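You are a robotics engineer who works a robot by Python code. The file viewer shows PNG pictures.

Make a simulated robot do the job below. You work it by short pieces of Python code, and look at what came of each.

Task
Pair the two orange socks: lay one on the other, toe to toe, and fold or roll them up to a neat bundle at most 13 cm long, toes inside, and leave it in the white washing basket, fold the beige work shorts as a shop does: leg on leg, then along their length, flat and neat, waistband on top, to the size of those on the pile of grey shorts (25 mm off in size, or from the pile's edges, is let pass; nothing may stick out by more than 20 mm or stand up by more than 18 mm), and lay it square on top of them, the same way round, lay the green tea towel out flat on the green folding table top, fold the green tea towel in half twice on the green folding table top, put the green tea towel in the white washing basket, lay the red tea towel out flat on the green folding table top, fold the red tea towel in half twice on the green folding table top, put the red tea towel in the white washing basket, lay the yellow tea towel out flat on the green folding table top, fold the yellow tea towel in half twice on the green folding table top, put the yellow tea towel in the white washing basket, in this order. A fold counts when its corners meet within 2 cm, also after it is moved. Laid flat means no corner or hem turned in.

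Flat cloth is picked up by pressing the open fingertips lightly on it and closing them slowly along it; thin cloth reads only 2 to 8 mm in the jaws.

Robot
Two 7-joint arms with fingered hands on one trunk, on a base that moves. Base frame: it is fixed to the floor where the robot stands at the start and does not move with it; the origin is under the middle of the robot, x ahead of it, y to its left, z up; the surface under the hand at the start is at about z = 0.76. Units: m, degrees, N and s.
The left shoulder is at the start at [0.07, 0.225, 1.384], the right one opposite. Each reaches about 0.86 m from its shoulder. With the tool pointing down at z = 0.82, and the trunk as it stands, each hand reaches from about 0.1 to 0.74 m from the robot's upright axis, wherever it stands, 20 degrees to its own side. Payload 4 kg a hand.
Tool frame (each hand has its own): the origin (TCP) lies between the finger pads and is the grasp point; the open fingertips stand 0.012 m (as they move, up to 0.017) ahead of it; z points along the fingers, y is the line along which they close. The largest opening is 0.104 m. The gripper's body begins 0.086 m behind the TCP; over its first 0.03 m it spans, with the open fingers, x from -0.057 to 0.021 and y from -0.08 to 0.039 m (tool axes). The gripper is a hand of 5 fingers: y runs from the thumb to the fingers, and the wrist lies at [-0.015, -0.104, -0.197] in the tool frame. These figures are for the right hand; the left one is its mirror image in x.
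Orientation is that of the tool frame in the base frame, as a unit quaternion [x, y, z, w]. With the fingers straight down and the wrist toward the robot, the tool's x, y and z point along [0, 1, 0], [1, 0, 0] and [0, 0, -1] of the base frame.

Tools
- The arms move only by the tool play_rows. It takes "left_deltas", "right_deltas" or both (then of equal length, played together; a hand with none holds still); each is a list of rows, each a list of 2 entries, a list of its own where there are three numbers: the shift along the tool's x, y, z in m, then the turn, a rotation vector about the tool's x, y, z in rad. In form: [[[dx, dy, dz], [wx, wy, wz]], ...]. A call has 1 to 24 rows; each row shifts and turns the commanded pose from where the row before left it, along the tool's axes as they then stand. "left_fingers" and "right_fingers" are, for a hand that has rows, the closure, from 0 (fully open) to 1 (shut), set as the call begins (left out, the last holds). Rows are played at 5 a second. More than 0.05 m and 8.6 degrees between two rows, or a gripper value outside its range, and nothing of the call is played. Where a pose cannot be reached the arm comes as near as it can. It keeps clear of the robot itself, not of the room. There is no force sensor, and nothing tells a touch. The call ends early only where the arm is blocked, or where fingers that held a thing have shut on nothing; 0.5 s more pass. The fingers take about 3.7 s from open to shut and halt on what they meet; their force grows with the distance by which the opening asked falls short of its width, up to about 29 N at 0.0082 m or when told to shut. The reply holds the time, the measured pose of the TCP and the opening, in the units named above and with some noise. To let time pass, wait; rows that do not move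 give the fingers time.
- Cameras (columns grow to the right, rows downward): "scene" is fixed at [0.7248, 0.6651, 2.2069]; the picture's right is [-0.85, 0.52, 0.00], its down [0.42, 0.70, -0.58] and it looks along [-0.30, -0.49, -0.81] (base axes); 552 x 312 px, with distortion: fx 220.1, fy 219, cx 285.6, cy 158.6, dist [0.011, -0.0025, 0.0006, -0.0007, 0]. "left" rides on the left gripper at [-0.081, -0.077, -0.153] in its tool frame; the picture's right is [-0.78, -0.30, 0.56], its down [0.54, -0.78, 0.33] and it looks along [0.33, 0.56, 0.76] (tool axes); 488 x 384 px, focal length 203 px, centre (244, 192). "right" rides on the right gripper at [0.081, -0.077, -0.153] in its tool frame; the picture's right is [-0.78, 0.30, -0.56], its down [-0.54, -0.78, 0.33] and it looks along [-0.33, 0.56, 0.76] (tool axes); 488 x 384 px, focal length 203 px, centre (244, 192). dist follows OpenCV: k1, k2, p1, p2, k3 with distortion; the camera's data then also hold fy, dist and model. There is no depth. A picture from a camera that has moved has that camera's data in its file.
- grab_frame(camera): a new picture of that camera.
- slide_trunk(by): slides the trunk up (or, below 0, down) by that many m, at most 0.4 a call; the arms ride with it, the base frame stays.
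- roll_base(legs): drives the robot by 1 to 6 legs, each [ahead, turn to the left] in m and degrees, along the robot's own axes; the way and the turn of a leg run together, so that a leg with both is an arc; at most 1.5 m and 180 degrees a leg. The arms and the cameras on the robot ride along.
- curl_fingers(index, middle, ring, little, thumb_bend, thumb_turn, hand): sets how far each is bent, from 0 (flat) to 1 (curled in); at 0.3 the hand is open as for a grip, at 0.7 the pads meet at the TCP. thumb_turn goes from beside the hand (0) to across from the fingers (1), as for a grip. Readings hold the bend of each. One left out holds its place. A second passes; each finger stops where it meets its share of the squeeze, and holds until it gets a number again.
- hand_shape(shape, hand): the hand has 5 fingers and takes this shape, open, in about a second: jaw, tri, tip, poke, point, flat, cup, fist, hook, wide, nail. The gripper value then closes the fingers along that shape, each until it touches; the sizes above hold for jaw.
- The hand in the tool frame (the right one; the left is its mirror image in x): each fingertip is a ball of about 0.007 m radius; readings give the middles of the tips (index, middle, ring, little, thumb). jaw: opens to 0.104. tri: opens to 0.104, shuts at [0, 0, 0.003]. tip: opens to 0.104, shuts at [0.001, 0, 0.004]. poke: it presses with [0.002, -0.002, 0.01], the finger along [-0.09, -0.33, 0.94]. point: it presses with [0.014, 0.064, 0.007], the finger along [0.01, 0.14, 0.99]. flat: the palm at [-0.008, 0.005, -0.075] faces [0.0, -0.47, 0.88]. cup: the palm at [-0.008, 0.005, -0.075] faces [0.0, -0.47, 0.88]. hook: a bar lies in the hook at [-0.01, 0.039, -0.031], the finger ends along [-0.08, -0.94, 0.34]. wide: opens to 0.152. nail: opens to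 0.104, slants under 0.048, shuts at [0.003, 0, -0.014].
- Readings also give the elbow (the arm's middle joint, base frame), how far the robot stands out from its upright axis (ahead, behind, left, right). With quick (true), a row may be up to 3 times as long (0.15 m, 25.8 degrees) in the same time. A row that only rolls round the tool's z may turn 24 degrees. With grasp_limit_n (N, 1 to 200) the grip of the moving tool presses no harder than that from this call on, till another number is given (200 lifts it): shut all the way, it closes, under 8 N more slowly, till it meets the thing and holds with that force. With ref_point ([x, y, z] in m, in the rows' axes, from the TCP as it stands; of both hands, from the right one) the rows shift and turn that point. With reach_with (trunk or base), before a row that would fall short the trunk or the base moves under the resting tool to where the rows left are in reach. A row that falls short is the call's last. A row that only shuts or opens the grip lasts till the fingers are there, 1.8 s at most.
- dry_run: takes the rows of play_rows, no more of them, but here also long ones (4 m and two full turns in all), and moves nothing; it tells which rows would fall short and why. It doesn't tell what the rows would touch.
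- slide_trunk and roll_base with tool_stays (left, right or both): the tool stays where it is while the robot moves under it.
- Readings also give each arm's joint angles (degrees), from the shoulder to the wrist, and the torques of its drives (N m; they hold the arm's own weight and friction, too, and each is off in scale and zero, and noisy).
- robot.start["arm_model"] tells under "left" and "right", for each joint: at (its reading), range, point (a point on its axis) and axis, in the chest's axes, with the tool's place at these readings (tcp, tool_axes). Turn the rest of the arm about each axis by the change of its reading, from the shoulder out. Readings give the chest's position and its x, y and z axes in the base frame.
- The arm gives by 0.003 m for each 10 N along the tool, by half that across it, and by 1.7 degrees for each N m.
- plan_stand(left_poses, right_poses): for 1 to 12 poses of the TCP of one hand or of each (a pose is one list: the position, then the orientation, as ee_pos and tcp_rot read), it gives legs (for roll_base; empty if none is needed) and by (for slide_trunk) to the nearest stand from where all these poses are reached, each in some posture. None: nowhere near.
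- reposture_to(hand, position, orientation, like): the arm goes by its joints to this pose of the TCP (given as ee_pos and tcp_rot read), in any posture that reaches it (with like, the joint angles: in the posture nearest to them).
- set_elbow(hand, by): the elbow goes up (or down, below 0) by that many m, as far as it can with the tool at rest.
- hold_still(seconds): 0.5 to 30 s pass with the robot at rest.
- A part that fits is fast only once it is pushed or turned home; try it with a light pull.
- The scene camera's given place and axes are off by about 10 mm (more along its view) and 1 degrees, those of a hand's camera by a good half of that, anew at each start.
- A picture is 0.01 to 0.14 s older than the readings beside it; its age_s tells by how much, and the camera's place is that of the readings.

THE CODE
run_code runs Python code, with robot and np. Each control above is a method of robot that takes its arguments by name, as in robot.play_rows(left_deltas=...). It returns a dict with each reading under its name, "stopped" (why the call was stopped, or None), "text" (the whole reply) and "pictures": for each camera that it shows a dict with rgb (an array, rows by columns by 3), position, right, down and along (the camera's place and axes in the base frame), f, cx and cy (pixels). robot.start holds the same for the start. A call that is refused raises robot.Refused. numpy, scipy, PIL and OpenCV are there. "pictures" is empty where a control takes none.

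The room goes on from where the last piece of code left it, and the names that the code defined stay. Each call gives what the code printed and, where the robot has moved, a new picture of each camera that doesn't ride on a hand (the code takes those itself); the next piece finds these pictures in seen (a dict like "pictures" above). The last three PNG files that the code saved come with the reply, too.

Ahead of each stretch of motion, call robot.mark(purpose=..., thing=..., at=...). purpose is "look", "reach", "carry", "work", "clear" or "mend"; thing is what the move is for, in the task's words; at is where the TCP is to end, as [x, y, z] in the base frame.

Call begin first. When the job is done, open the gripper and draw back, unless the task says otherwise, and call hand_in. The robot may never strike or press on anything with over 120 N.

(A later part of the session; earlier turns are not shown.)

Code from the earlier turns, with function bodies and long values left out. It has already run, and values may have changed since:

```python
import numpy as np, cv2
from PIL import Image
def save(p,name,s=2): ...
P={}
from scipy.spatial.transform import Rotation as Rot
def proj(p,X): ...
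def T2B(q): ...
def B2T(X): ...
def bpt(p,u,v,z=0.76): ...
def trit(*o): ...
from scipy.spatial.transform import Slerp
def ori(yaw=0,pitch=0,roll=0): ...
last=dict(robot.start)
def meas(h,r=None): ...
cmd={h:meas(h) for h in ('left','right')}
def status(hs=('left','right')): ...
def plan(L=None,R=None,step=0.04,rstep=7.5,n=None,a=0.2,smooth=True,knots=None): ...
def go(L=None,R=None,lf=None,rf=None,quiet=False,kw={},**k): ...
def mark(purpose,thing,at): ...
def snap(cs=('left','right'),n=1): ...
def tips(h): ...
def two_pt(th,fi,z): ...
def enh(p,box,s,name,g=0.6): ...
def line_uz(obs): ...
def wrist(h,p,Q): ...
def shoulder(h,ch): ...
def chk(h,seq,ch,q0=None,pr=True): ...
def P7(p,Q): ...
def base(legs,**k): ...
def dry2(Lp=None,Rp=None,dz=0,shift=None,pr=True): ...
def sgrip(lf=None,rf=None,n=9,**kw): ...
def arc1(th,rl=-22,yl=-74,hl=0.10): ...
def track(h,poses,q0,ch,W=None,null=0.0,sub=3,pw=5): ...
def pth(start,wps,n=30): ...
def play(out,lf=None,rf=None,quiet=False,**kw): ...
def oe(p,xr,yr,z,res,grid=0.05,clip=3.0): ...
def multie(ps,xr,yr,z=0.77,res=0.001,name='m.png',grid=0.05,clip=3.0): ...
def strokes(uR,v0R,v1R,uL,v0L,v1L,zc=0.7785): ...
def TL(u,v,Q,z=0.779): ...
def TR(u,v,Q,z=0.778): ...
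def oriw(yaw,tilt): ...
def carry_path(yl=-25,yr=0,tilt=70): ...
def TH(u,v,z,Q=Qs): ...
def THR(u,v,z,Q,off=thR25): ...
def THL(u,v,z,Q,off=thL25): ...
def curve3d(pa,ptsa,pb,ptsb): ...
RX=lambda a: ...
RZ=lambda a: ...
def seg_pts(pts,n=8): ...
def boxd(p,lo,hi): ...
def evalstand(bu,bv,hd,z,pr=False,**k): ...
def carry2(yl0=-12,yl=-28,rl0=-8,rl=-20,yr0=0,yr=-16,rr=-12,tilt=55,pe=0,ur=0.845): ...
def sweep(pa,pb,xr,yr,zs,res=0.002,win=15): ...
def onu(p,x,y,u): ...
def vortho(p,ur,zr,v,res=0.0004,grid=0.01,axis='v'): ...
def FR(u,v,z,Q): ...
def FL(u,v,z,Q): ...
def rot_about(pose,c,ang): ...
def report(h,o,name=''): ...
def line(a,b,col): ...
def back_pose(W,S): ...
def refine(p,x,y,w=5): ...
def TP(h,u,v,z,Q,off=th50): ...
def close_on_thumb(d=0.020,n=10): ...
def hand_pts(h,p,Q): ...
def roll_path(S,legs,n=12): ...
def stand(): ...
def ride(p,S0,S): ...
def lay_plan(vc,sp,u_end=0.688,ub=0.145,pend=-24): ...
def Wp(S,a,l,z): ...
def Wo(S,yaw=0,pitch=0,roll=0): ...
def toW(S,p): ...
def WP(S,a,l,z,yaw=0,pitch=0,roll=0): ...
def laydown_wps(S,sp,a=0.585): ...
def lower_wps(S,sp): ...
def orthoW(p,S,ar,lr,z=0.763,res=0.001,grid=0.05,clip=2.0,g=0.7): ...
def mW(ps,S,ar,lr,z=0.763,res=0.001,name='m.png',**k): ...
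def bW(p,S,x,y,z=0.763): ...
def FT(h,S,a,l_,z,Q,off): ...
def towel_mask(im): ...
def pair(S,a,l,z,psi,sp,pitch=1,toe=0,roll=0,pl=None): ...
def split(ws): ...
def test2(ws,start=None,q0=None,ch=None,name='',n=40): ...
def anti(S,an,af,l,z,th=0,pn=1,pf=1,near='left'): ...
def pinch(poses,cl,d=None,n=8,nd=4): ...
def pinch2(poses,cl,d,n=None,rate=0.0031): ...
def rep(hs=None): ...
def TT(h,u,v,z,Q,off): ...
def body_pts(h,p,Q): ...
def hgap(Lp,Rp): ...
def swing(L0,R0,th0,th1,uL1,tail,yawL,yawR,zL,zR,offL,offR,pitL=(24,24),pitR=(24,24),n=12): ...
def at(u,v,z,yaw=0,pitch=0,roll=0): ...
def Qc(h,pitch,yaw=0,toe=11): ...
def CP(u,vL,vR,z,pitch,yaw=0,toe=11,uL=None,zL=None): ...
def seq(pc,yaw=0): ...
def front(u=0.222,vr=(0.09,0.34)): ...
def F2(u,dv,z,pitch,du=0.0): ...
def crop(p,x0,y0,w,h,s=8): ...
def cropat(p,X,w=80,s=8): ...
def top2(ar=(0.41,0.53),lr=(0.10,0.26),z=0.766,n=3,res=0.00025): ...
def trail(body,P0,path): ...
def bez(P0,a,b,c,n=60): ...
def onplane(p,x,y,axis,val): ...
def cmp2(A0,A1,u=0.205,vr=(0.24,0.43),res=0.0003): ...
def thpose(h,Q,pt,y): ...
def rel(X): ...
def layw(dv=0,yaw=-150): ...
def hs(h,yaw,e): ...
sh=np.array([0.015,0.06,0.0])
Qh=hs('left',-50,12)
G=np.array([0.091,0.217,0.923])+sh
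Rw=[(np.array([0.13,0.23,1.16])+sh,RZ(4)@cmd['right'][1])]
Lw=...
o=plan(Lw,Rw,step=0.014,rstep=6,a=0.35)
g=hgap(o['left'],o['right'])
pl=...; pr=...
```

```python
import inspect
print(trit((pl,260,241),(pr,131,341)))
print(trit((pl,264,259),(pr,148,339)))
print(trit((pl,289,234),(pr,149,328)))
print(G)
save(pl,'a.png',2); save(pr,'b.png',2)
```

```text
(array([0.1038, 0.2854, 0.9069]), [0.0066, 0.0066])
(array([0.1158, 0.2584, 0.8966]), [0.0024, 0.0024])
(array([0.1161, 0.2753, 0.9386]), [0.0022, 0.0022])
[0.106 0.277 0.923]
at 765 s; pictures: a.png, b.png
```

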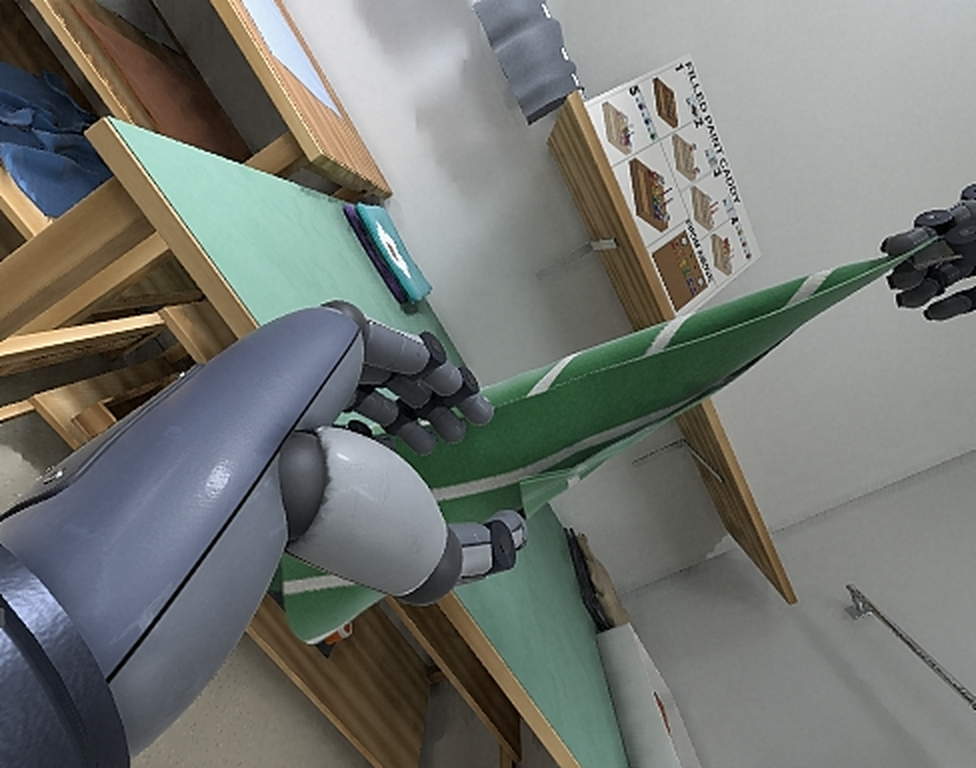

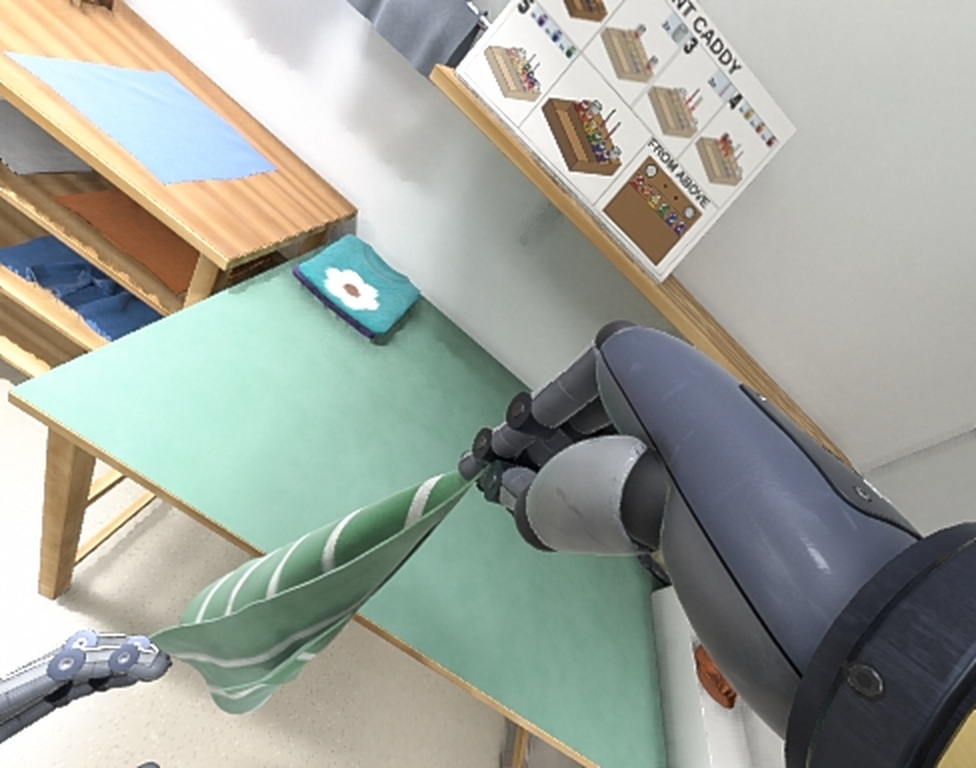

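```python
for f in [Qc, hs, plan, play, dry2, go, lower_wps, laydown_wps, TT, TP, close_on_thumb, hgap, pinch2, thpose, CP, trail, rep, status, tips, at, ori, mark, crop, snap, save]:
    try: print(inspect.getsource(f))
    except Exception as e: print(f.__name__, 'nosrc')
from PIL import Image
a=crop(pl,230,200,90,80,10); b=crop(pr,60,290,120,80,8)
print(type(a))
```

```text
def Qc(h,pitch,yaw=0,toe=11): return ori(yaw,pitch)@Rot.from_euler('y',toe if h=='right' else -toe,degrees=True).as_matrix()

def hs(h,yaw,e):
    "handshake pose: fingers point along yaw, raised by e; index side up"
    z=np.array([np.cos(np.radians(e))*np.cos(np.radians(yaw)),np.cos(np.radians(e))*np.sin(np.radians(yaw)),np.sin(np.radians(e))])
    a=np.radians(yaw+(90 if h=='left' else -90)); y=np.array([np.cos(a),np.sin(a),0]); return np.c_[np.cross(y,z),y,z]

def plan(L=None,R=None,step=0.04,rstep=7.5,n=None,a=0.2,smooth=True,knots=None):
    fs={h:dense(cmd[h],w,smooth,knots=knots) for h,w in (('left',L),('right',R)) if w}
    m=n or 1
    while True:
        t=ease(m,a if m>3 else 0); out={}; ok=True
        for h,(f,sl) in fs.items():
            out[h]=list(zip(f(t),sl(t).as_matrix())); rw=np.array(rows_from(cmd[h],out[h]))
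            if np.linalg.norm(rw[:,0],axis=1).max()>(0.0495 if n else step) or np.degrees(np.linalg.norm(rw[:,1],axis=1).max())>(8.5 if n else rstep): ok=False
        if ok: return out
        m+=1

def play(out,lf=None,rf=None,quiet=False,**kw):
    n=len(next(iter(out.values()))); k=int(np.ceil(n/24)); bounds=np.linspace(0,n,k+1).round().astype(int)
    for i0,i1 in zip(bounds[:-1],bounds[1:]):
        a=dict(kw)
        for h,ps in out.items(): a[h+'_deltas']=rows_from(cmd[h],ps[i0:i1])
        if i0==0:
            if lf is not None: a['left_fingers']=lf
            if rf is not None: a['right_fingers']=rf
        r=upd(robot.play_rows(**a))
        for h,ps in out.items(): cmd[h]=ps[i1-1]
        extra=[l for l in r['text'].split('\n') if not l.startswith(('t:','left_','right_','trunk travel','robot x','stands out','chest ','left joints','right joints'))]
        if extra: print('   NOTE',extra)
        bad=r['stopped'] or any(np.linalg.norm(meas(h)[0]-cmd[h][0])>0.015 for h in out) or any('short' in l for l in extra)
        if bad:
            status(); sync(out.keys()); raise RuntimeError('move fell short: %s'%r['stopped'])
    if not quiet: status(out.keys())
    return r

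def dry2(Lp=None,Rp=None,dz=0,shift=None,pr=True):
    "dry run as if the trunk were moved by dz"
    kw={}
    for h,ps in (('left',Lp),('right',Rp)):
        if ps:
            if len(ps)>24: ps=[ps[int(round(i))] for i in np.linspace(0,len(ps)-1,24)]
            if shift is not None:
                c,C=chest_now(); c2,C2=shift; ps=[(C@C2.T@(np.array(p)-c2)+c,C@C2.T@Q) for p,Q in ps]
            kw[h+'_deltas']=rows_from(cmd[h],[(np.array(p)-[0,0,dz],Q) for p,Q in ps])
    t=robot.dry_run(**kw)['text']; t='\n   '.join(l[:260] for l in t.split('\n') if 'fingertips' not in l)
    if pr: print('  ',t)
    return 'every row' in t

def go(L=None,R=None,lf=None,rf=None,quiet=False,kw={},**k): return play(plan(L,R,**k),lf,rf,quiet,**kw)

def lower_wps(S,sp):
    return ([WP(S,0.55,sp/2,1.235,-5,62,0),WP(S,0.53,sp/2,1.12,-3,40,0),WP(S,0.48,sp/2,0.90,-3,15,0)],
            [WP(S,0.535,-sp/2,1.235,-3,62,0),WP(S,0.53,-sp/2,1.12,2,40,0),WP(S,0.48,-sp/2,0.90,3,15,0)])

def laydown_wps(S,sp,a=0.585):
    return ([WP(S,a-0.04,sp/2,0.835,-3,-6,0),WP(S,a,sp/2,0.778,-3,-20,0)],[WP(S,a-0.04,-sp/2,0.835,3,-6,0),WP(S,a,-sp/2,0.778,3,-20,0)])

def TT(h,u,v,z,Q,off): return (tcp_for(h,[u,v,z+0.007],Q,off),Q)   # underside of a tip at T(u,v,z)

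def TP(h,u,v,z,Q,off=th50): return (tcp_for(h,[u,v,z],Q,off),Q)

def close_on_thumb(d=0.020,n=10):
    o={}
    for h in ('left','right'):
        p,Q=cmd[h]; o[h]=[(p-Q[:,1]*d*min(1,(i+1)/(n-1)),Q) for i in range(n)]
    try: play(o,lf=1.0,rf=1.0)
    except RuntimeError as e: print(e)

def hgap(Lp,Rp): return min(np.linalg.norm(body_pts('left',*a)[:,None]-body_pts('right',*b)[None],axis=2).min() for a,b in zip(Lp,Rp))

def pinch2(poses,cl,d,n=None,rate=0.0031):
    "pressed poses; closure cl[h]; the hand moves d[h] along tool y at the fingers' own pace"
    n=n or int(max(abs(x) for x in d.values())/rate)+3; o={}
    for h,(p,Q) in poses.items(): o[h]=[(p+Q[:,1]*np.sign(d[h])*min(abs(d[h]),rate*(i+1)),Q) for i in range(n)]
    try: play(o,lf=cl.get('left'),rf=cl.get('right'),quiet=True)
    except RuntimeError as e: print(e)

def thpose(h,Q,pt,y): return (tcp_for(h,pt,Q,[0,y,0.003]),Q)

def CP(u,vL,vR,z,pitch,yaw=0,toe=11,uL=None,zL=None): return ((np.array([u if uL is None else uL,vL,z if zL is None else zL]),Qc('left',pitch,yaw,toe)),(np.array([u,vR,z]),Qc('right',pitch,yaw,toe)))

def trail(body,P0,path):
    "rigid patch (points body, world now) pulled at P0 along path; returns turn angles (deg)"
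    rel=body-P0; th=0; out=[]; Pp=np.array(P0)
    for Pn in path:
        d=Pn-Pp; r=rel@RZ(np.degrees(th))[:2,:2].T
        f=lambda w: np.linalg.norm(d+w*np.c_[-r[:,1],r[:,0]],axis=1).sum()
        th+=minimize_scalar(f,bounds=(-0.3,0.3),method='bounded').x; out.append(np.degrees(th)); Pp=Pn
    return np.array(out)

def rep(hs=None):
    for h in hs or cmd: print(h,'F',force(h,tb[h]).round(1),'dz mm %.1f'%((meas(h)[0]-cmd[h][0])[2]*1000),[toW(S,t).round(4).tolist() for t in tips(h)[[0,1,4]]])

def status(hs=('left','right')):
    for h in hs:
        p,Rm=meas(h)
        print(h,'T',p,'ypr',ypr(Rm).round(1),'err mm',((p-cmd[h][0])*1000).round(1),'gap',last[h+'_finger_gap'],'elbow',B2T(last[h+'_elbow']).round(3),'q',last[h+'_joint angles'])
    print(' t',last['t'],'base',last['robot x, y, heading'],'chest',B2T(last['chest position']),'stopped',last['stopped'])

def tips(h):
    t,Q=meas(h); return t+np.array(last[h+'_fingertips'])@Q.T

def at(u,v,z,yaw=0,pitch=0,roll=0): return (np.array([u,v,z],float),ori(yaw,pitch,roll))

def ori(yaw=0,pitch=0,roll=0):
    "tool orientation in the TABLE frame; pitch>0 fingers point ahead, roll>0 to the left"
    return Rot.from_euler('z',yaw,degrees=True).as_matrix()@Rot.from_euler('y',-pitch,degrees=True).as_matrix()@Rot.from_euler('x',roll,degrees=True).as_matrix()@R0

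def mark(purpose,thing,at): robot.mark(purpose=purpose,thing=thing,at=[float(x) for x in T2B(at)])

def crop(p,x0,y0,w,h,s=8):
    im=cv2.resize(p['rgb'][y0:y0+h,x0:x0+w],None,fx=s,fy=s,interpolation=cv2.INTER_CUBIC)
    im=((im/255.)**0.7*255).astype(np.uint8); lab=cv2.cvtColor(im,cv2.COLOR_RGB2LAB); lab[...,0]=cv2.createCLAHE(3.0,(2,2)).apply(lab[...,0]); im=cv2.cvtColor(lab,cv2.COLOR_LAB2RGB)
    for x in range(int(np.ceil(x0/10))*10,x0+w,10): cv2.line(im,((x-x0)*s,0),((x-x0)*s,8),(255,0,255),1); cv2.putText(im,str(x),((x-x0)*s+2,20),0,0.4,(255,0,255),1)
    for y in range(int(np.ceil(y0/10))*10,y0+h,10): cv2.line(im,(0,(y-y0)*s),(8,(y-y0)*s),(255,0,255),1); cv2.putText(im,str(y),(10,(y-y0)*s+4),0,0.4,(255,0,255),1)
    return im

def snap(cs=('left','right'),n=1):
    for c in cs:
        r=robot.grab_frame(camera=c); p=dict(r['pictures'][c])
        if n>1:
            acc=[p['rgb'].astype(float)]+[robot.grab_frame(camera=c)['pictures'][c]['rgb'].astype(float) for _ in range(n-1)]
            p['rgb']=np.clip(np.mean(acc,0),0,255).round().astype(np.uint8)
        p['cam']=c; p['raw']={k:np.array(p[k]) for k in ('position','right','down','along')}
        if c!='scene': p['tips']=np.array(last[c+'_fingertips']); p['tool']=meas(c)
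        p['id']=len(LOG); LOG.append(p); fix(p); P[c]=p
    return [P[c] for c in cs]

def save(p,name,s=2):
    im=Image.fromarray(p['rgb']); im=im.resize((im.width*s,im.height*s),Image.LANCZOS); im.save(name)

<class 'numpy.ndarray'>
at 765 s; pictures: none, as the robot has not moved
```

```python
pl,pr=snap(n=4)
def sv(im,name): Image.fromarray(im).save(name)
sv(crop(pl,230,200,100,80,10),'a.png'); sv(crop(pr,60,290,130,85,8),'b.png')
print(tips('left'))
status()
```

```text
[[0.0804 0.3482 0.9159]
 [0.0835 0.3462 0.8986]
 [0.0851 0.347  0.8821]
 [0.0801 0.3546 0.8649]
 [0.0384 0.3132 0.9086]]
left T [0.0584 0.3331 0.9084] ypr [  39.9    0.3 -102.1] err mm [-0.4 -0.1  1. ] gap 0.0408 elbow [-0.406  0.39   1.016] q [-25.8, -1.6, 3.6, 87.7, 153.9, -41.5, -59.5]
right T [0.1447 0.2899 1.1602] ypr [ 8.9 18.1 -0.1] err mm [-0.3 -0.1  0.2] gap 0.0 elbow [ 0.013 -0.018  1.162] q [59.6, -1.8, -65.9, 110.0, 6.6, -107.5, 63.6]
 t 762.5 base [-0.2952, 0.2511, -13.4] chest [-0.3477  0.1736  1.3212] stopped None
at 765 s; pictures: a.png, b.png
```

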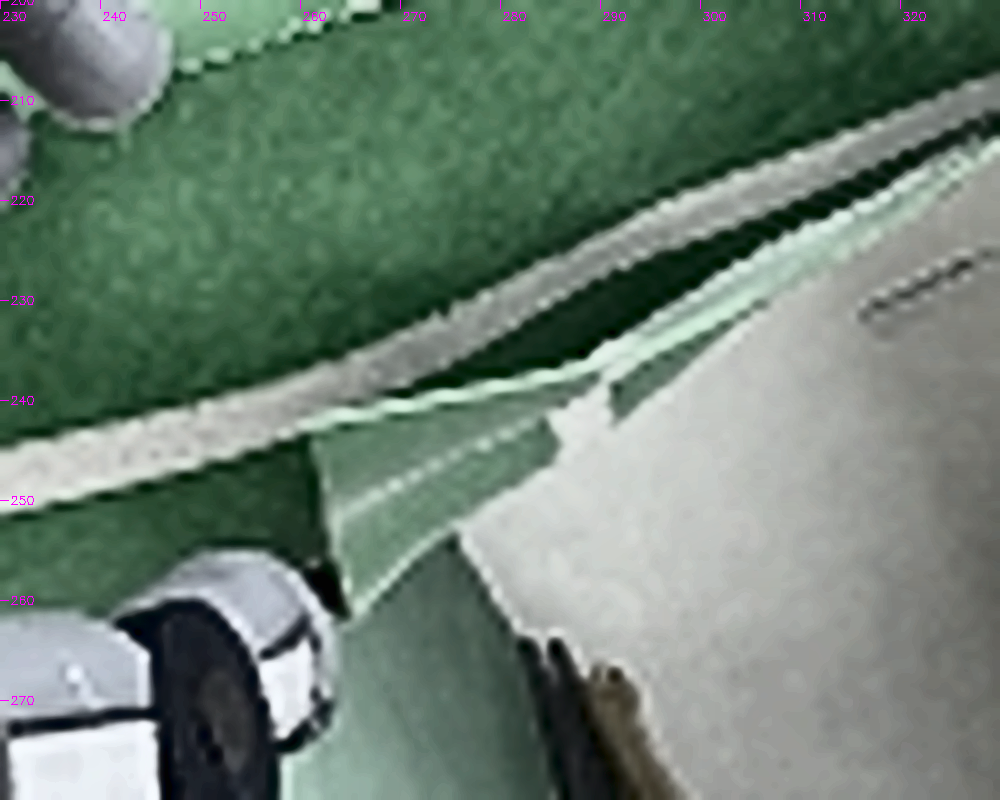

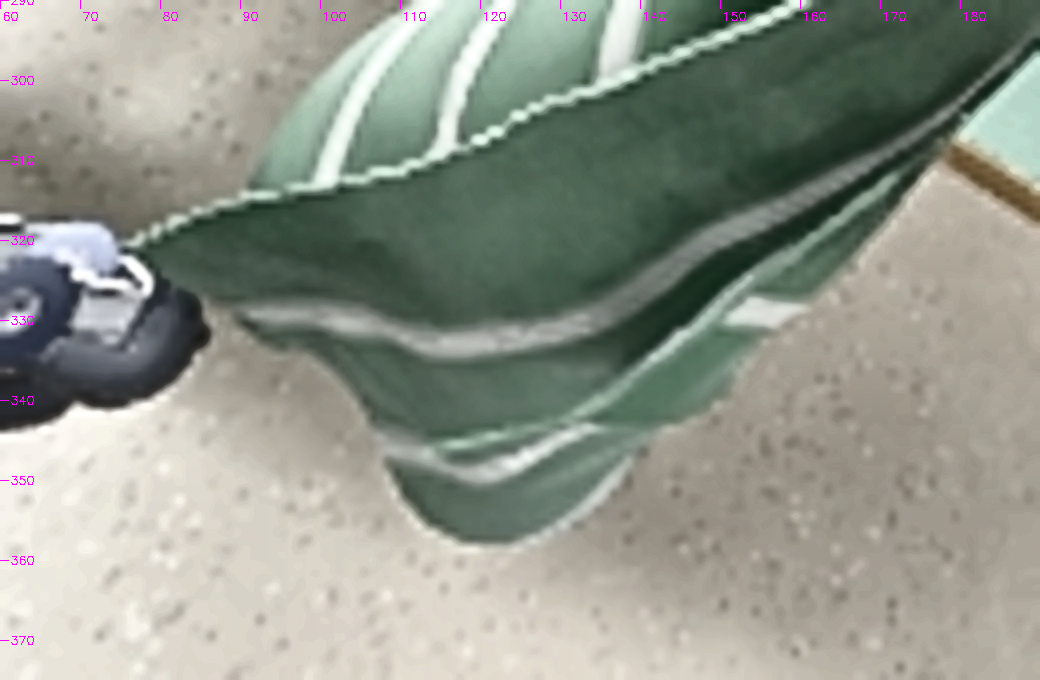

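```python
pts={'corner':((261,242.5),(131,342.5)),'stripe':((288,236.5),(151,328)),'bend':((264.5,261),(144,342.5)),'stripe_far':((288,245),(158,329.5))}
t,Q=meas('left')
X={}
for k,(a,b) in pts.items():
    x,e=trit((pl,*a),(pr,*b)); X[k]=x
    print(k,x,e,'tool',((x-t)@Q).round(4), 'reproj L',np.round(proj(pl,x),1),'R',np.round(proj(pr,x),1))
print(Q.round(3))
print(pl['position'],pr['position'])
```

```text
corner [0.1023 0.2842 0.9074] [0.0063, 0.0063] tool [0.0147 0.0023 0.064 ] reproj L [260.6 286.3] R [ 71.2 405.2]
stripe [0.1179 0.2719 0.9359] [0.0019, 0.0019] tool [-0.0091  0.0066  0.0889] reproj L [294.1 263.6] R [ 96.9 385.9]
bend [0.1093 0.2609 0.8977] [0.0016, 0.0016] tool [ 0.0289 -0.0073  0.0838] reproj L [261.1 296.7] R [ 95.3 397.6]
stripe_far [0.1218 0.2596 0.9304] [0.0012, 0.0012] tool [-0.0012  0.0016  0.0994] reproj L [292.1 270.3] R [108.9 382.4]
[[ 0.138  0.767  0.626]
 [-0.157  0.641 -0.751]
 [-0.978  0.006  0.209]]
[0.0075 0.4187 0.9559] [0.1044 0.34   1.2837]
at 765 s; pictures: none, as the robot has not moved
```

```python
def curve_match(pa,ca,pb,cb):
    cb=np.array(cb,float); dd=np.r_[0,np.cumsum(np.linalg.norm(np.diff(cb,axis=0),axis=1))]; s=np.linspace(0,dd[-1],200)
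    cbb=np.c_[np.interp(s,dd,cb[:,0]),np.interp(s,dd,cb[:,1])]
    out=[]
    for a in ca:
        rs=[trit((pa,*a),(pb,*b)) for b in cbb]; i=int(np.argmin([r[1][0] for r in rs])); out.append((rs[i][0],rs[i][1][0],cbb[i]))
    return out
for x,e,b in curve_match(pl,[(230,248),(250,243),(270,236),(290,225),(310,217),(329,209)],pr,[(90,329.5),(100,329.5),(115,333),(125,332.5),(137,328),(147,320),(160,313),(175,304),(186,296)]):
    print(x,e,b.round(0),'tool',((x-t)@Q).round(4))
print('side edge')
for x,e,b in curve_match(pl,[(247,207),(266,200)],pr,[(76,320),(90,315),(105,312),(118,308),(135,300),(158,290)]):
    print(x,e,b.round(0),'tool',((x-t)@Q).round(4))
```

```text
[0.1085 0.2988 0.871 ] 0.0001 [116. 333.] tool [0.0489 0.0162 0.0492]
[0.1073 0.294  0.8951] 0.0 [123. 333.] tool [0.0259 0.0123 0.0571]
[0.1063 0.2917 0.9195] 0.0 [129. 331.] tool [0.0022 0.0103 0.0633]
[0.0983 0.298  0.9455] 0.0 [127. 332.] tool [-0.0253  0.0083  0.0591]
[0.098  0.2965 0.9677] 0.0 [134. 329.] tool [-0.0468  0.0073  0.0646]
[0.116  0.2852 0.9912] 0.0 [157. 315.] tool [-0.0655  0.0139  0.0893]
side edge
[0.1149 0.332  0.9122] 0.0 [107. 311.] tool [0.0043 0.0427 0.037 ]
[0.1124 0.33   0.9349] 0.0 [111. 310.] tool [-0.018   0.0396  0.0416]
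at 765 s; pictures: none, as the robot has not moved
```

```python
ps,=snap(['scene'],n=8)
c=proj(ps,T2B([0.11,0.29,0.95])); print(c)
sv(crop(ps,int(c[0])-35,int(c[1])-35,70,70,14),'a.png')
for z in (0.88,0.92,0.96):
    print(z,'stripe',[B2T(bpt(pr,*b,z))[:2].round(3).tolist() if False else np.round(bpt(pr,*b,z)[:2],3).tolist() for b in [(100,329.5),(115,333),(125,332.5),(137,328),(147,320),(160,313)]])
print(B2T(pl['position']),B2T(pr['position']),B2T(ps['position']))
```

```text
[328.8592 192.5343]
0.88 stripe [[0.101, 0.322], [0.106, 0.301], [0.112, 0.289], [0.124, 0.277], [0.14, 0.269], [0.158, 0.255]]
0.92 stripe [[0.093, 0.325], [0.097, 0.307], [0.103, 0.296], [0.113, 0.284], [0.127, 0.278], [0.144, 0.265]]
0.96 stripe [[0.085, 0.329], [0.088, 0.312], [0.093, 0.302], [0.103, 0.292], [0.115, 0.286], [0.13, 0.275]]
[-0.0961  0.4076  0.9559] [0.0172 0.3553 1.2837] [0.54   0.8196 2.2075]
at 765 s; pictures: a.png
```

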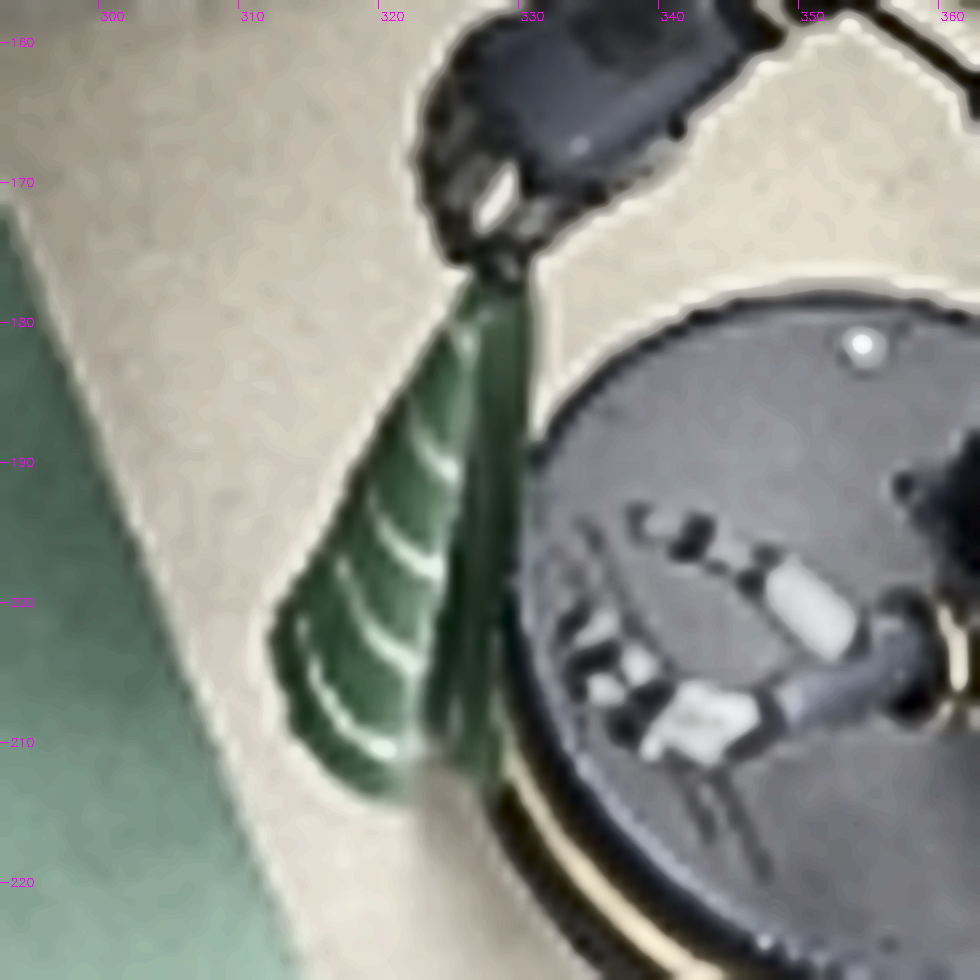

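```python
p0,Qh_=cmd['left']
Gf=p0+Qh_@np.array([0.009,-0.012,0.084])
mark('mend','green tea towel',Gf)
mid=p0+Qh_@np.array([0.006,-0.010,0.035])
o=plan(L=[(mid,Qh_)],n=3)
if dry2(o['left']): play(o)
pl0,pr0=pl,pr
pl,pr=snap(n=4)
sv(crop(pl,230,200,110,110,9),'a.png'); sv(crop(pr,60,290,130,85,8),'b.png')
```

```text
every row is in reach
left T [0.0735 0.2989 0.9096] ypr [  40.     0.2 -102.1] err mm [-0.4 -0.7  0.8] gap 0.0408 elbow [-0.396  0.383  1.011] q [-23.9, -2.5, -1.3, 87.0, 158.1, -38.3, -66.0]
 t 766.0 base [-0.2952, 0.2511, -13.4] chest [-0.3478  0.1734  1.3206] stopped None
at 766 s; pictures: scene, a.png, b.png
```

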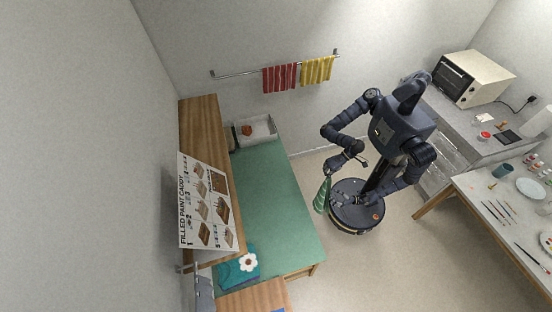

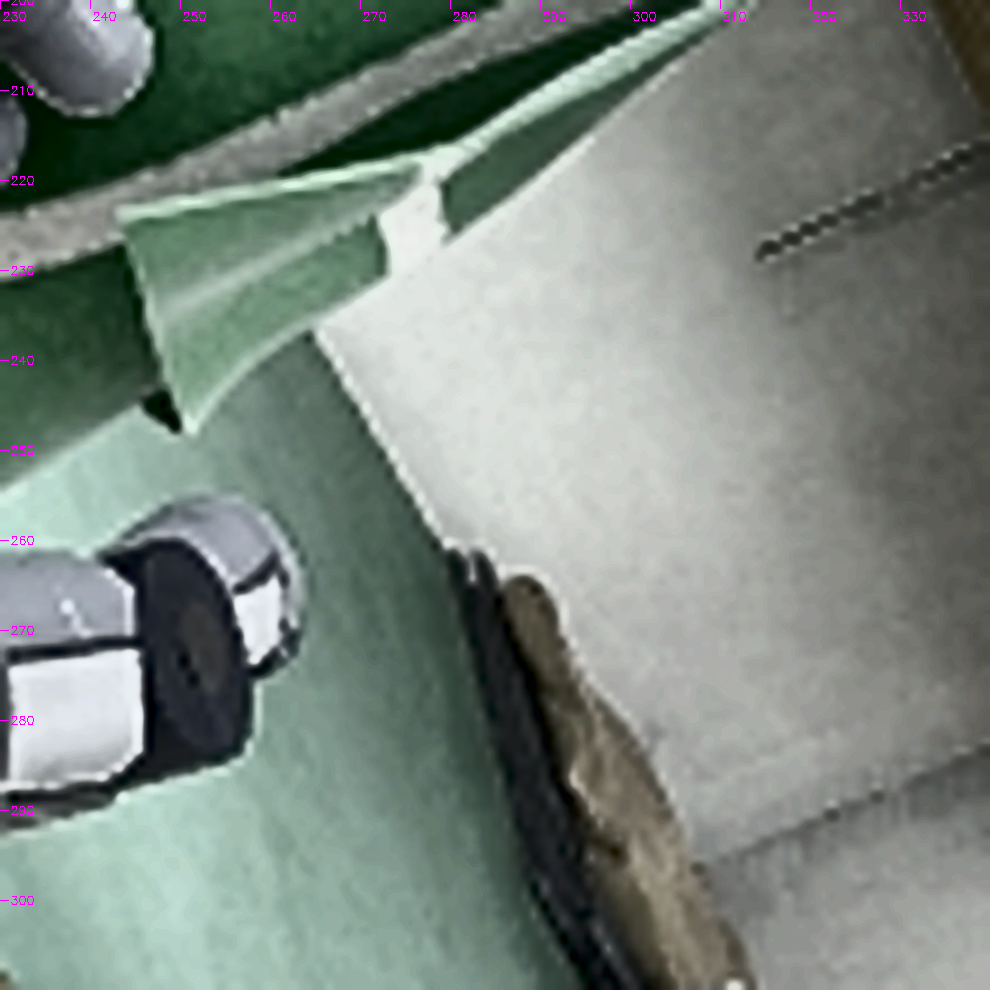

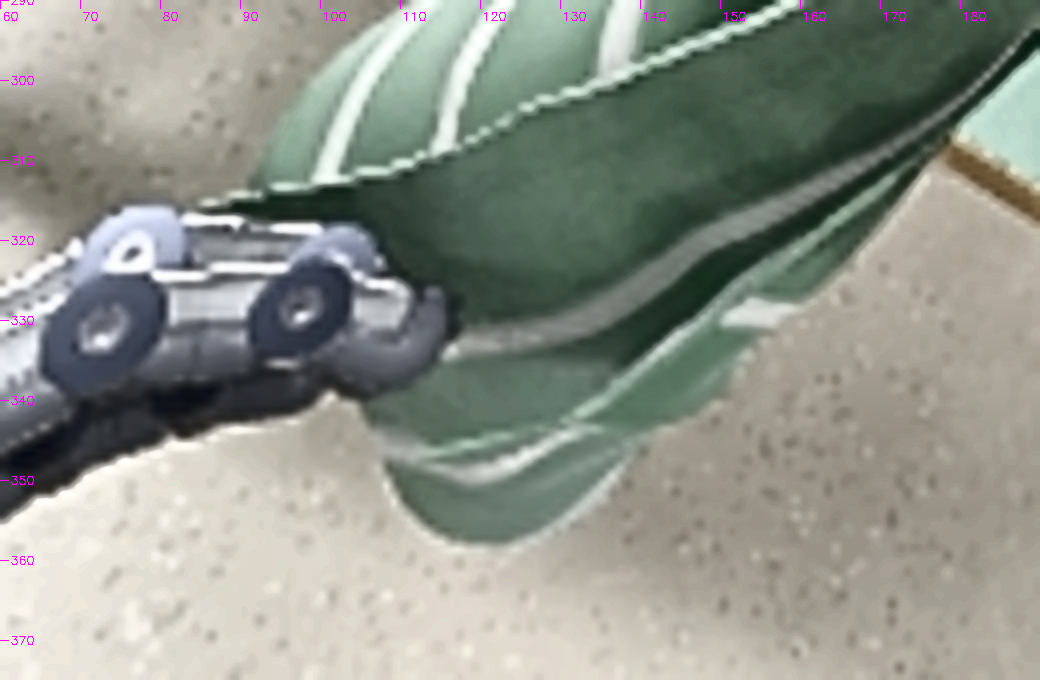

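```python
t,Q=meas('left')
for k,(a,b) in {'corner':((261,242.5),(243,223.5)),'stripe':((288,236.5),(277.5,217.5)),'bend':((264.5,261),(251,248))}.items():
    x,e=trit((pl0,*a),(pl,*b)); print(k,x,e,'tool',((x-t)@Q).round(4))
for x,e,b in curve_match(pl,[(232,227),(250,220.5),(270,212),(285,203)],pl0,[(230,248),(250,243),(270,236),(290,225),(310,217),(329,209)]):
    print(x,e,b.round(0),'tool',((x-t)@Q).round(4))
print(np.array(last['left_fingertips']))
x,e=trit((pl,243,223.5),(pr,127.5,344));print(x,e,((x-t)@Q).round(4))
save(pl,'a.png',2)
```

```text
corner [0.0867 0.3006 0.9115] [0.0, 0.0] tool [-0.0003  0.0111  0.0074]
stripe [0.1087 0.28   0.9383] [0.0015, 0.0015] tool [-0.0202  0.015   0.0423]
bend [0.1267 0.2507 0.893 ] [0.0001, 0.0001] tool [0.0312 0.0097 0.066 ]
[0.1125 0.2914 0.8921] 0.0001 [249. 243.] tool [0.0237 0.025  0.0264]
[0.1108 0.2897 0.9131] 0.0001 [265. 238.] tool [0.0032 0.0227 0.031 ]
[0.1262 0.2815 0.9339] 0.0001 [283. 229.] tool [-0.0137  0.0293  0.0512]
[0.1138 0.2885 0.9533] 0.0001 [297. 222.] tool [-0.0356  0.0244  0.0422]
[[-0.0067  0.0266  0.0039]
 [ 0.011   0.0276  0.0037]
 [ 0.0272  0.0292  0.0007]
 [ 0.0422  0.0302 -0.0117]
 [ 0.0002 -0.0281  0.0024]]
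[0.0981 0.2884 0.9084] [0.0067, 0.0067] [0.0062 0.0121 0.0231]
at 766 s; pictures: a.png
```

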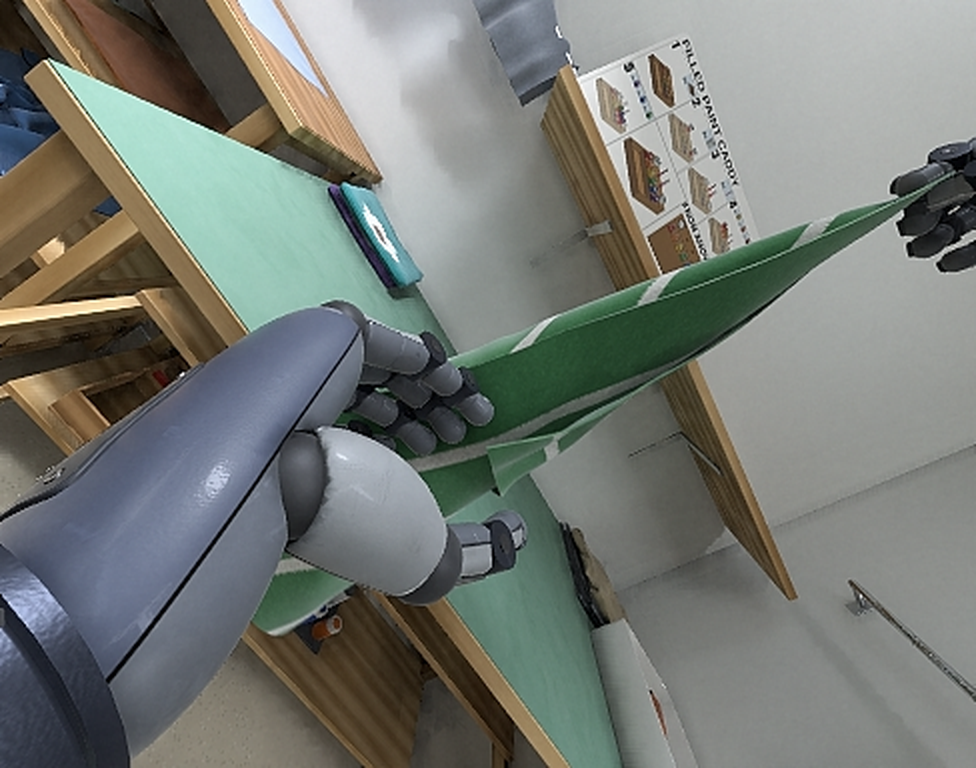

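```python
p1,_=cmd['left']
p2=p1+Qh_@np.array([0.003,-0.003,0.040])
o=plan(L=[(p2,Qh_)],n=4)
if dry2(o['left']): play(o)
pl,pr=snap(n=4)
sv(crop(pl,200,170,110,120,8),'a.png'); sv(crop(pr,80,290,130,90,8),'b.png')
```

```text
every row is in reach
left T [0.0971 0.2673 0.9151] ypr [  39.8    0.3 -102.1] err mm [-0.1  0.1  0.9] gap 0.0408 elbow [-0.377  0.379  1.004] q [-20.5, -3.1, -6.2, 85.7, 163.6, -34.6, -72.8]
 t 767.5 base [-0.2952, 0.2511, -13.4] chest [-0.3477  0.1736  1.32  ] stopped None
at 768 s; pictures: scene, a.png, b.png
```

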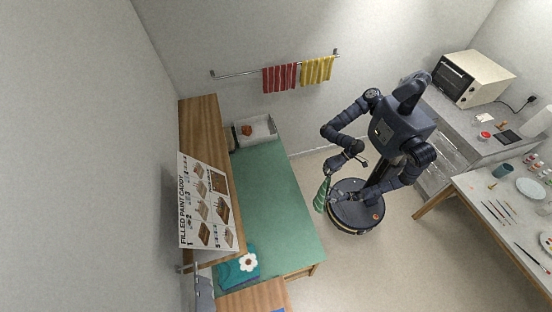

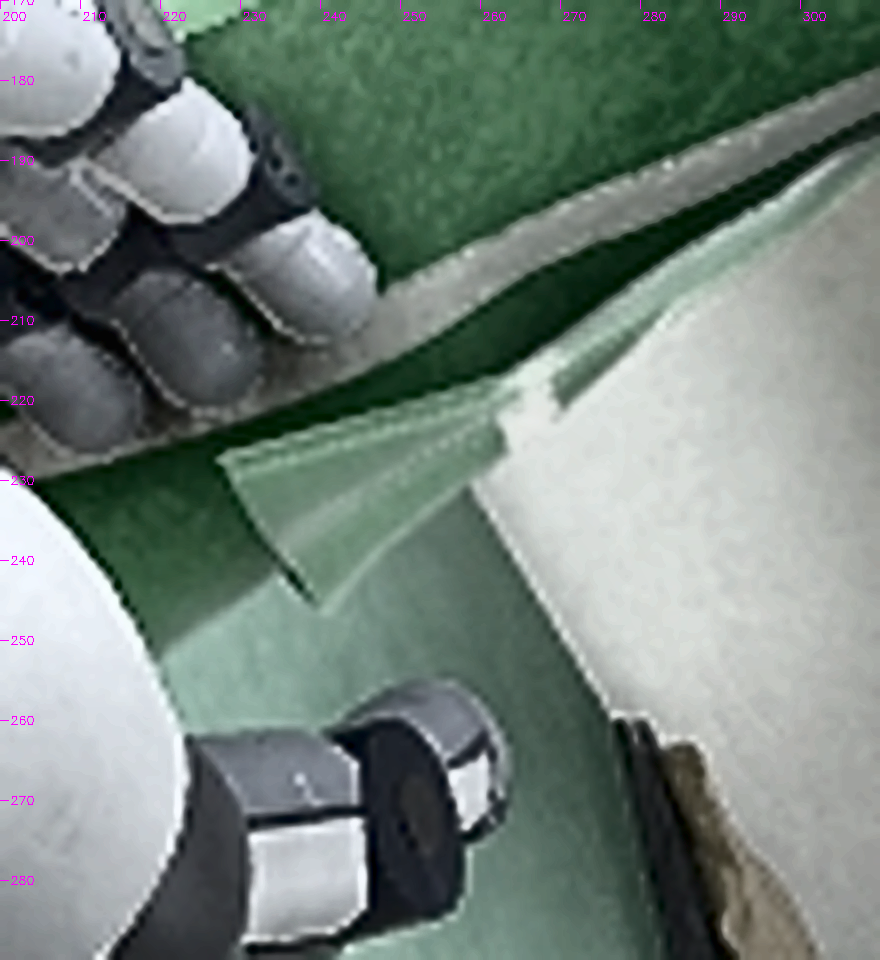

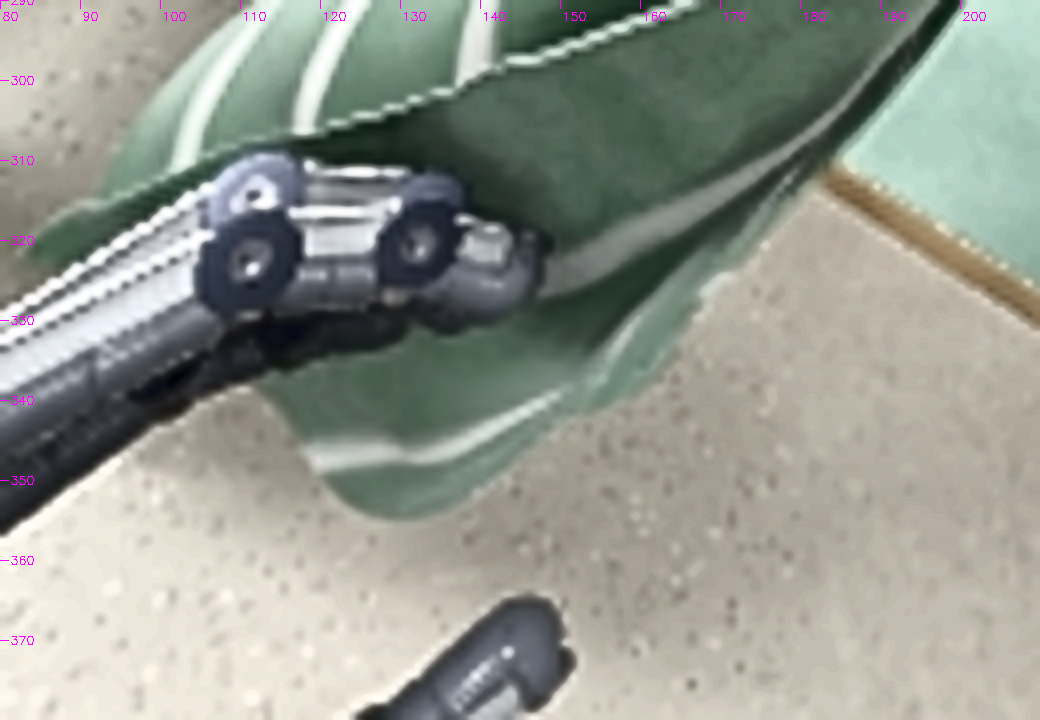

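```python
t,Q=meas('left')
for k,(a,b) in {'corner':((227.5,227.5),(148,339)),'stripe':((265,216),(168,326.5)),'bend':((240,246),(160,339))}.items():
    x,e=trit((pl,*a),(pr,*b)); print(k,x,e,'tool',((x-t)@Q).round(4))
tp=tips('left')
print('idx',proj(pl,T2B(tp[0])),proj(pr,T2B(tp[0])),'thumb',proj(pl,T2B(tp[4])),proj(pr,T2B(tp[4])),'tcp',proj(pl,T2B(t)),proj(pr,T2B(t)))
# ray of the corner in tool frame
for d in (0.17,0.18,0.19,0.20,0.21,0.22):
    r=(227.5-pl['cx'])/pl['f']*pl['right']+(227.5-pl['cy'])/pl['f']*pl['down']+pl['along']; x=B2T(pl['position']+r*d); print(d,((x-t)@Q).round(4),proj(pr,T2B(x)).round(0))
```

```text
corner [0.1152 0.2637 0.901 ] [0.0064, 0.0064] tool [0.0168 0.0116 0.0111]
stripe [0.1302 0.2526 0.9357] [0.0043, 0.0043] tool [-0.0132  0.0161  0.0361]
bend [0.1218 0.2415 0.8988] [0.0018, 0.0018] tool [0.0234 0.0025 0.0314]
idx [241.3624 205.4757] [141.311  324.0252] thumb [253.3928 265.7585] [141.806  371.3866] tcp [241.6302 233.4278] [138.7352 347.1536]
0.17 [ 0.0045  0.0056 -0.0117] [129. 346.]
0.18 [ 0.0095  0.0101 -0.004 ] [135. 340.]
0.19 [0.0145 0.0146 0.0036] [140. 335.]
0.2 [0.0194 0.0191 0.0113] [145. 330.]
0.21 [0.0244 0.0235 0.019 ] [150. 325.]
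0.22 [0.0294 0.028  0.0267] [154. 321.]
at 768 s; pictures: none, as the robot has not moved
```

```python
p2,_=cmd['left']
w=[(p2+Qh_@np.array([0.004,-0.003,0.014]),Qh_),(p2+Qh_@np.array([0.008,-0.012,0.031]),Qh_)]
o=plan(L=w,n=4)
if dry2(o['left']): play(o)
pl,pr=snap(n=4)
sv(crop(pl,200,170,110,120,8),'a.png'); sv(crop(pr,100,290,130,90,8),'b.png')
```

```text
every row is in reach
left T [0.1086 0.2353 0.9136] ypr [  39.8    0.3 -102.1] err mm [0.  0.3 0.8] gap 0.0408 elbow [-0.364  0.358  1.003] q [-18.2, -6.6, -7.7, 82.7, 163.5, -34.4, -76.3]
 t 770.1 base [-0.2952, 0.2511, -13.4] chest [-0.3479  0.1737  1.3202] stopped None
at 771 s; pictures: scene, a.png, b.png
```

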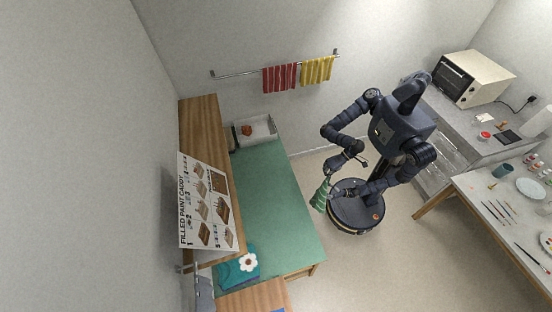

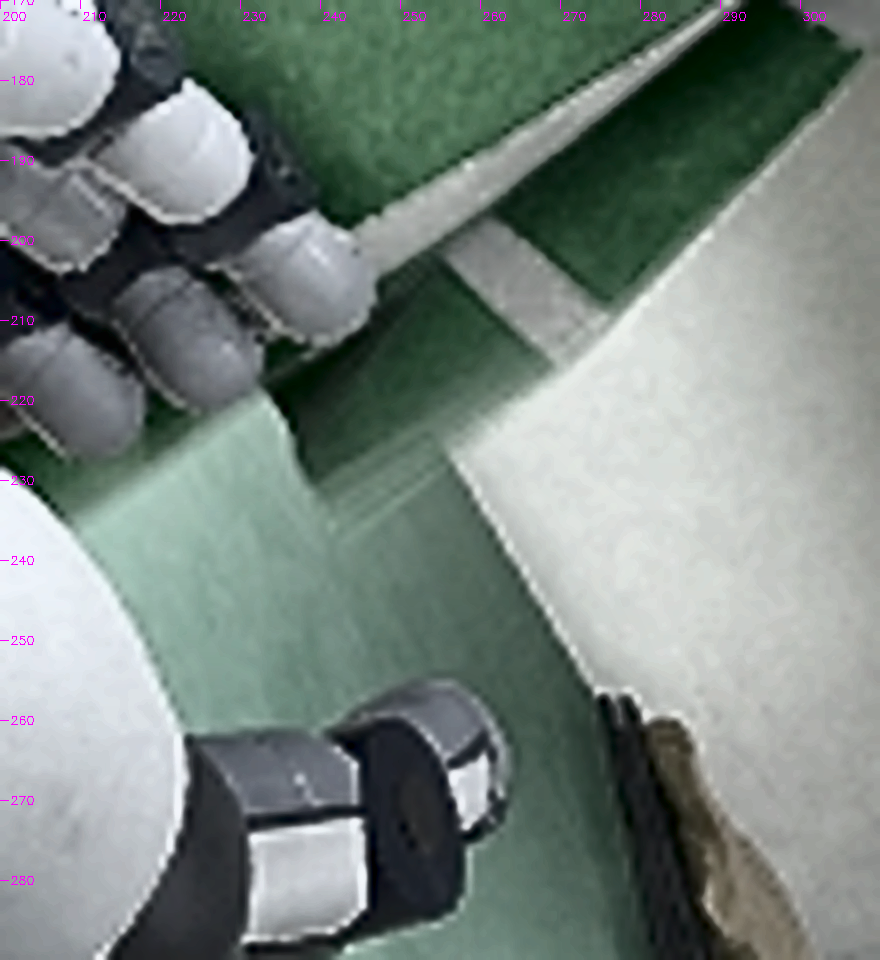

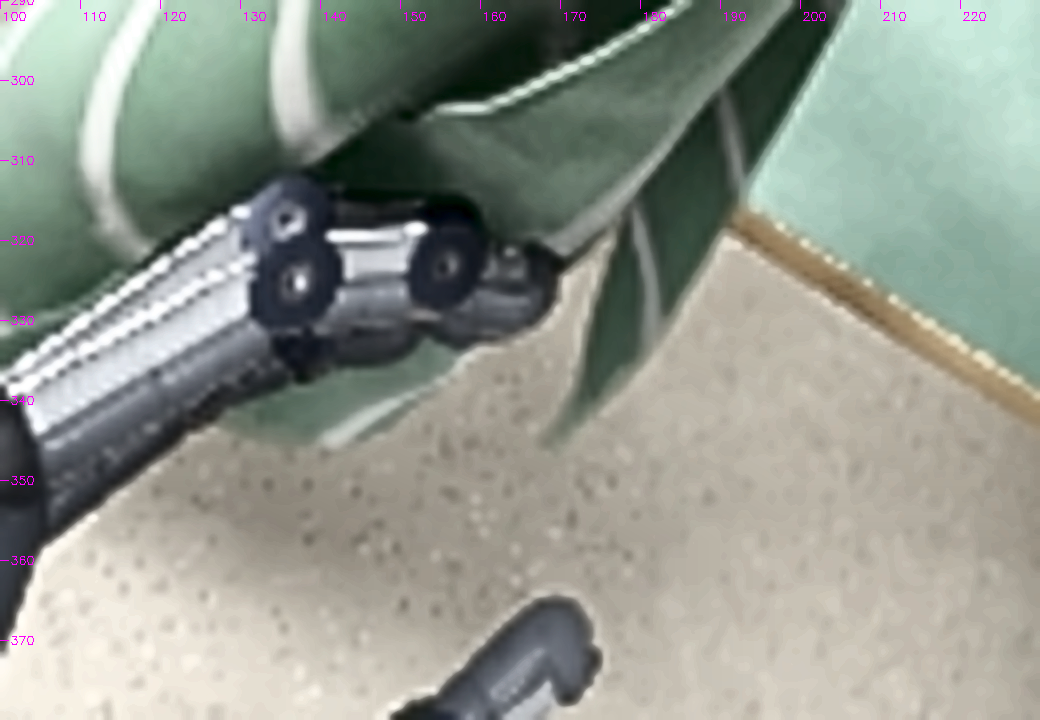

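```python
pl,pr=snap(n=3)
sv(crop(pl,200,160,120,120,8),'a.png'); sv(crop(pr,110,270,130,100,8),'b.png'); save(pl,'c.png',2)
```

```text
at 772 s; pictures: a.png, b.png, c.png
```

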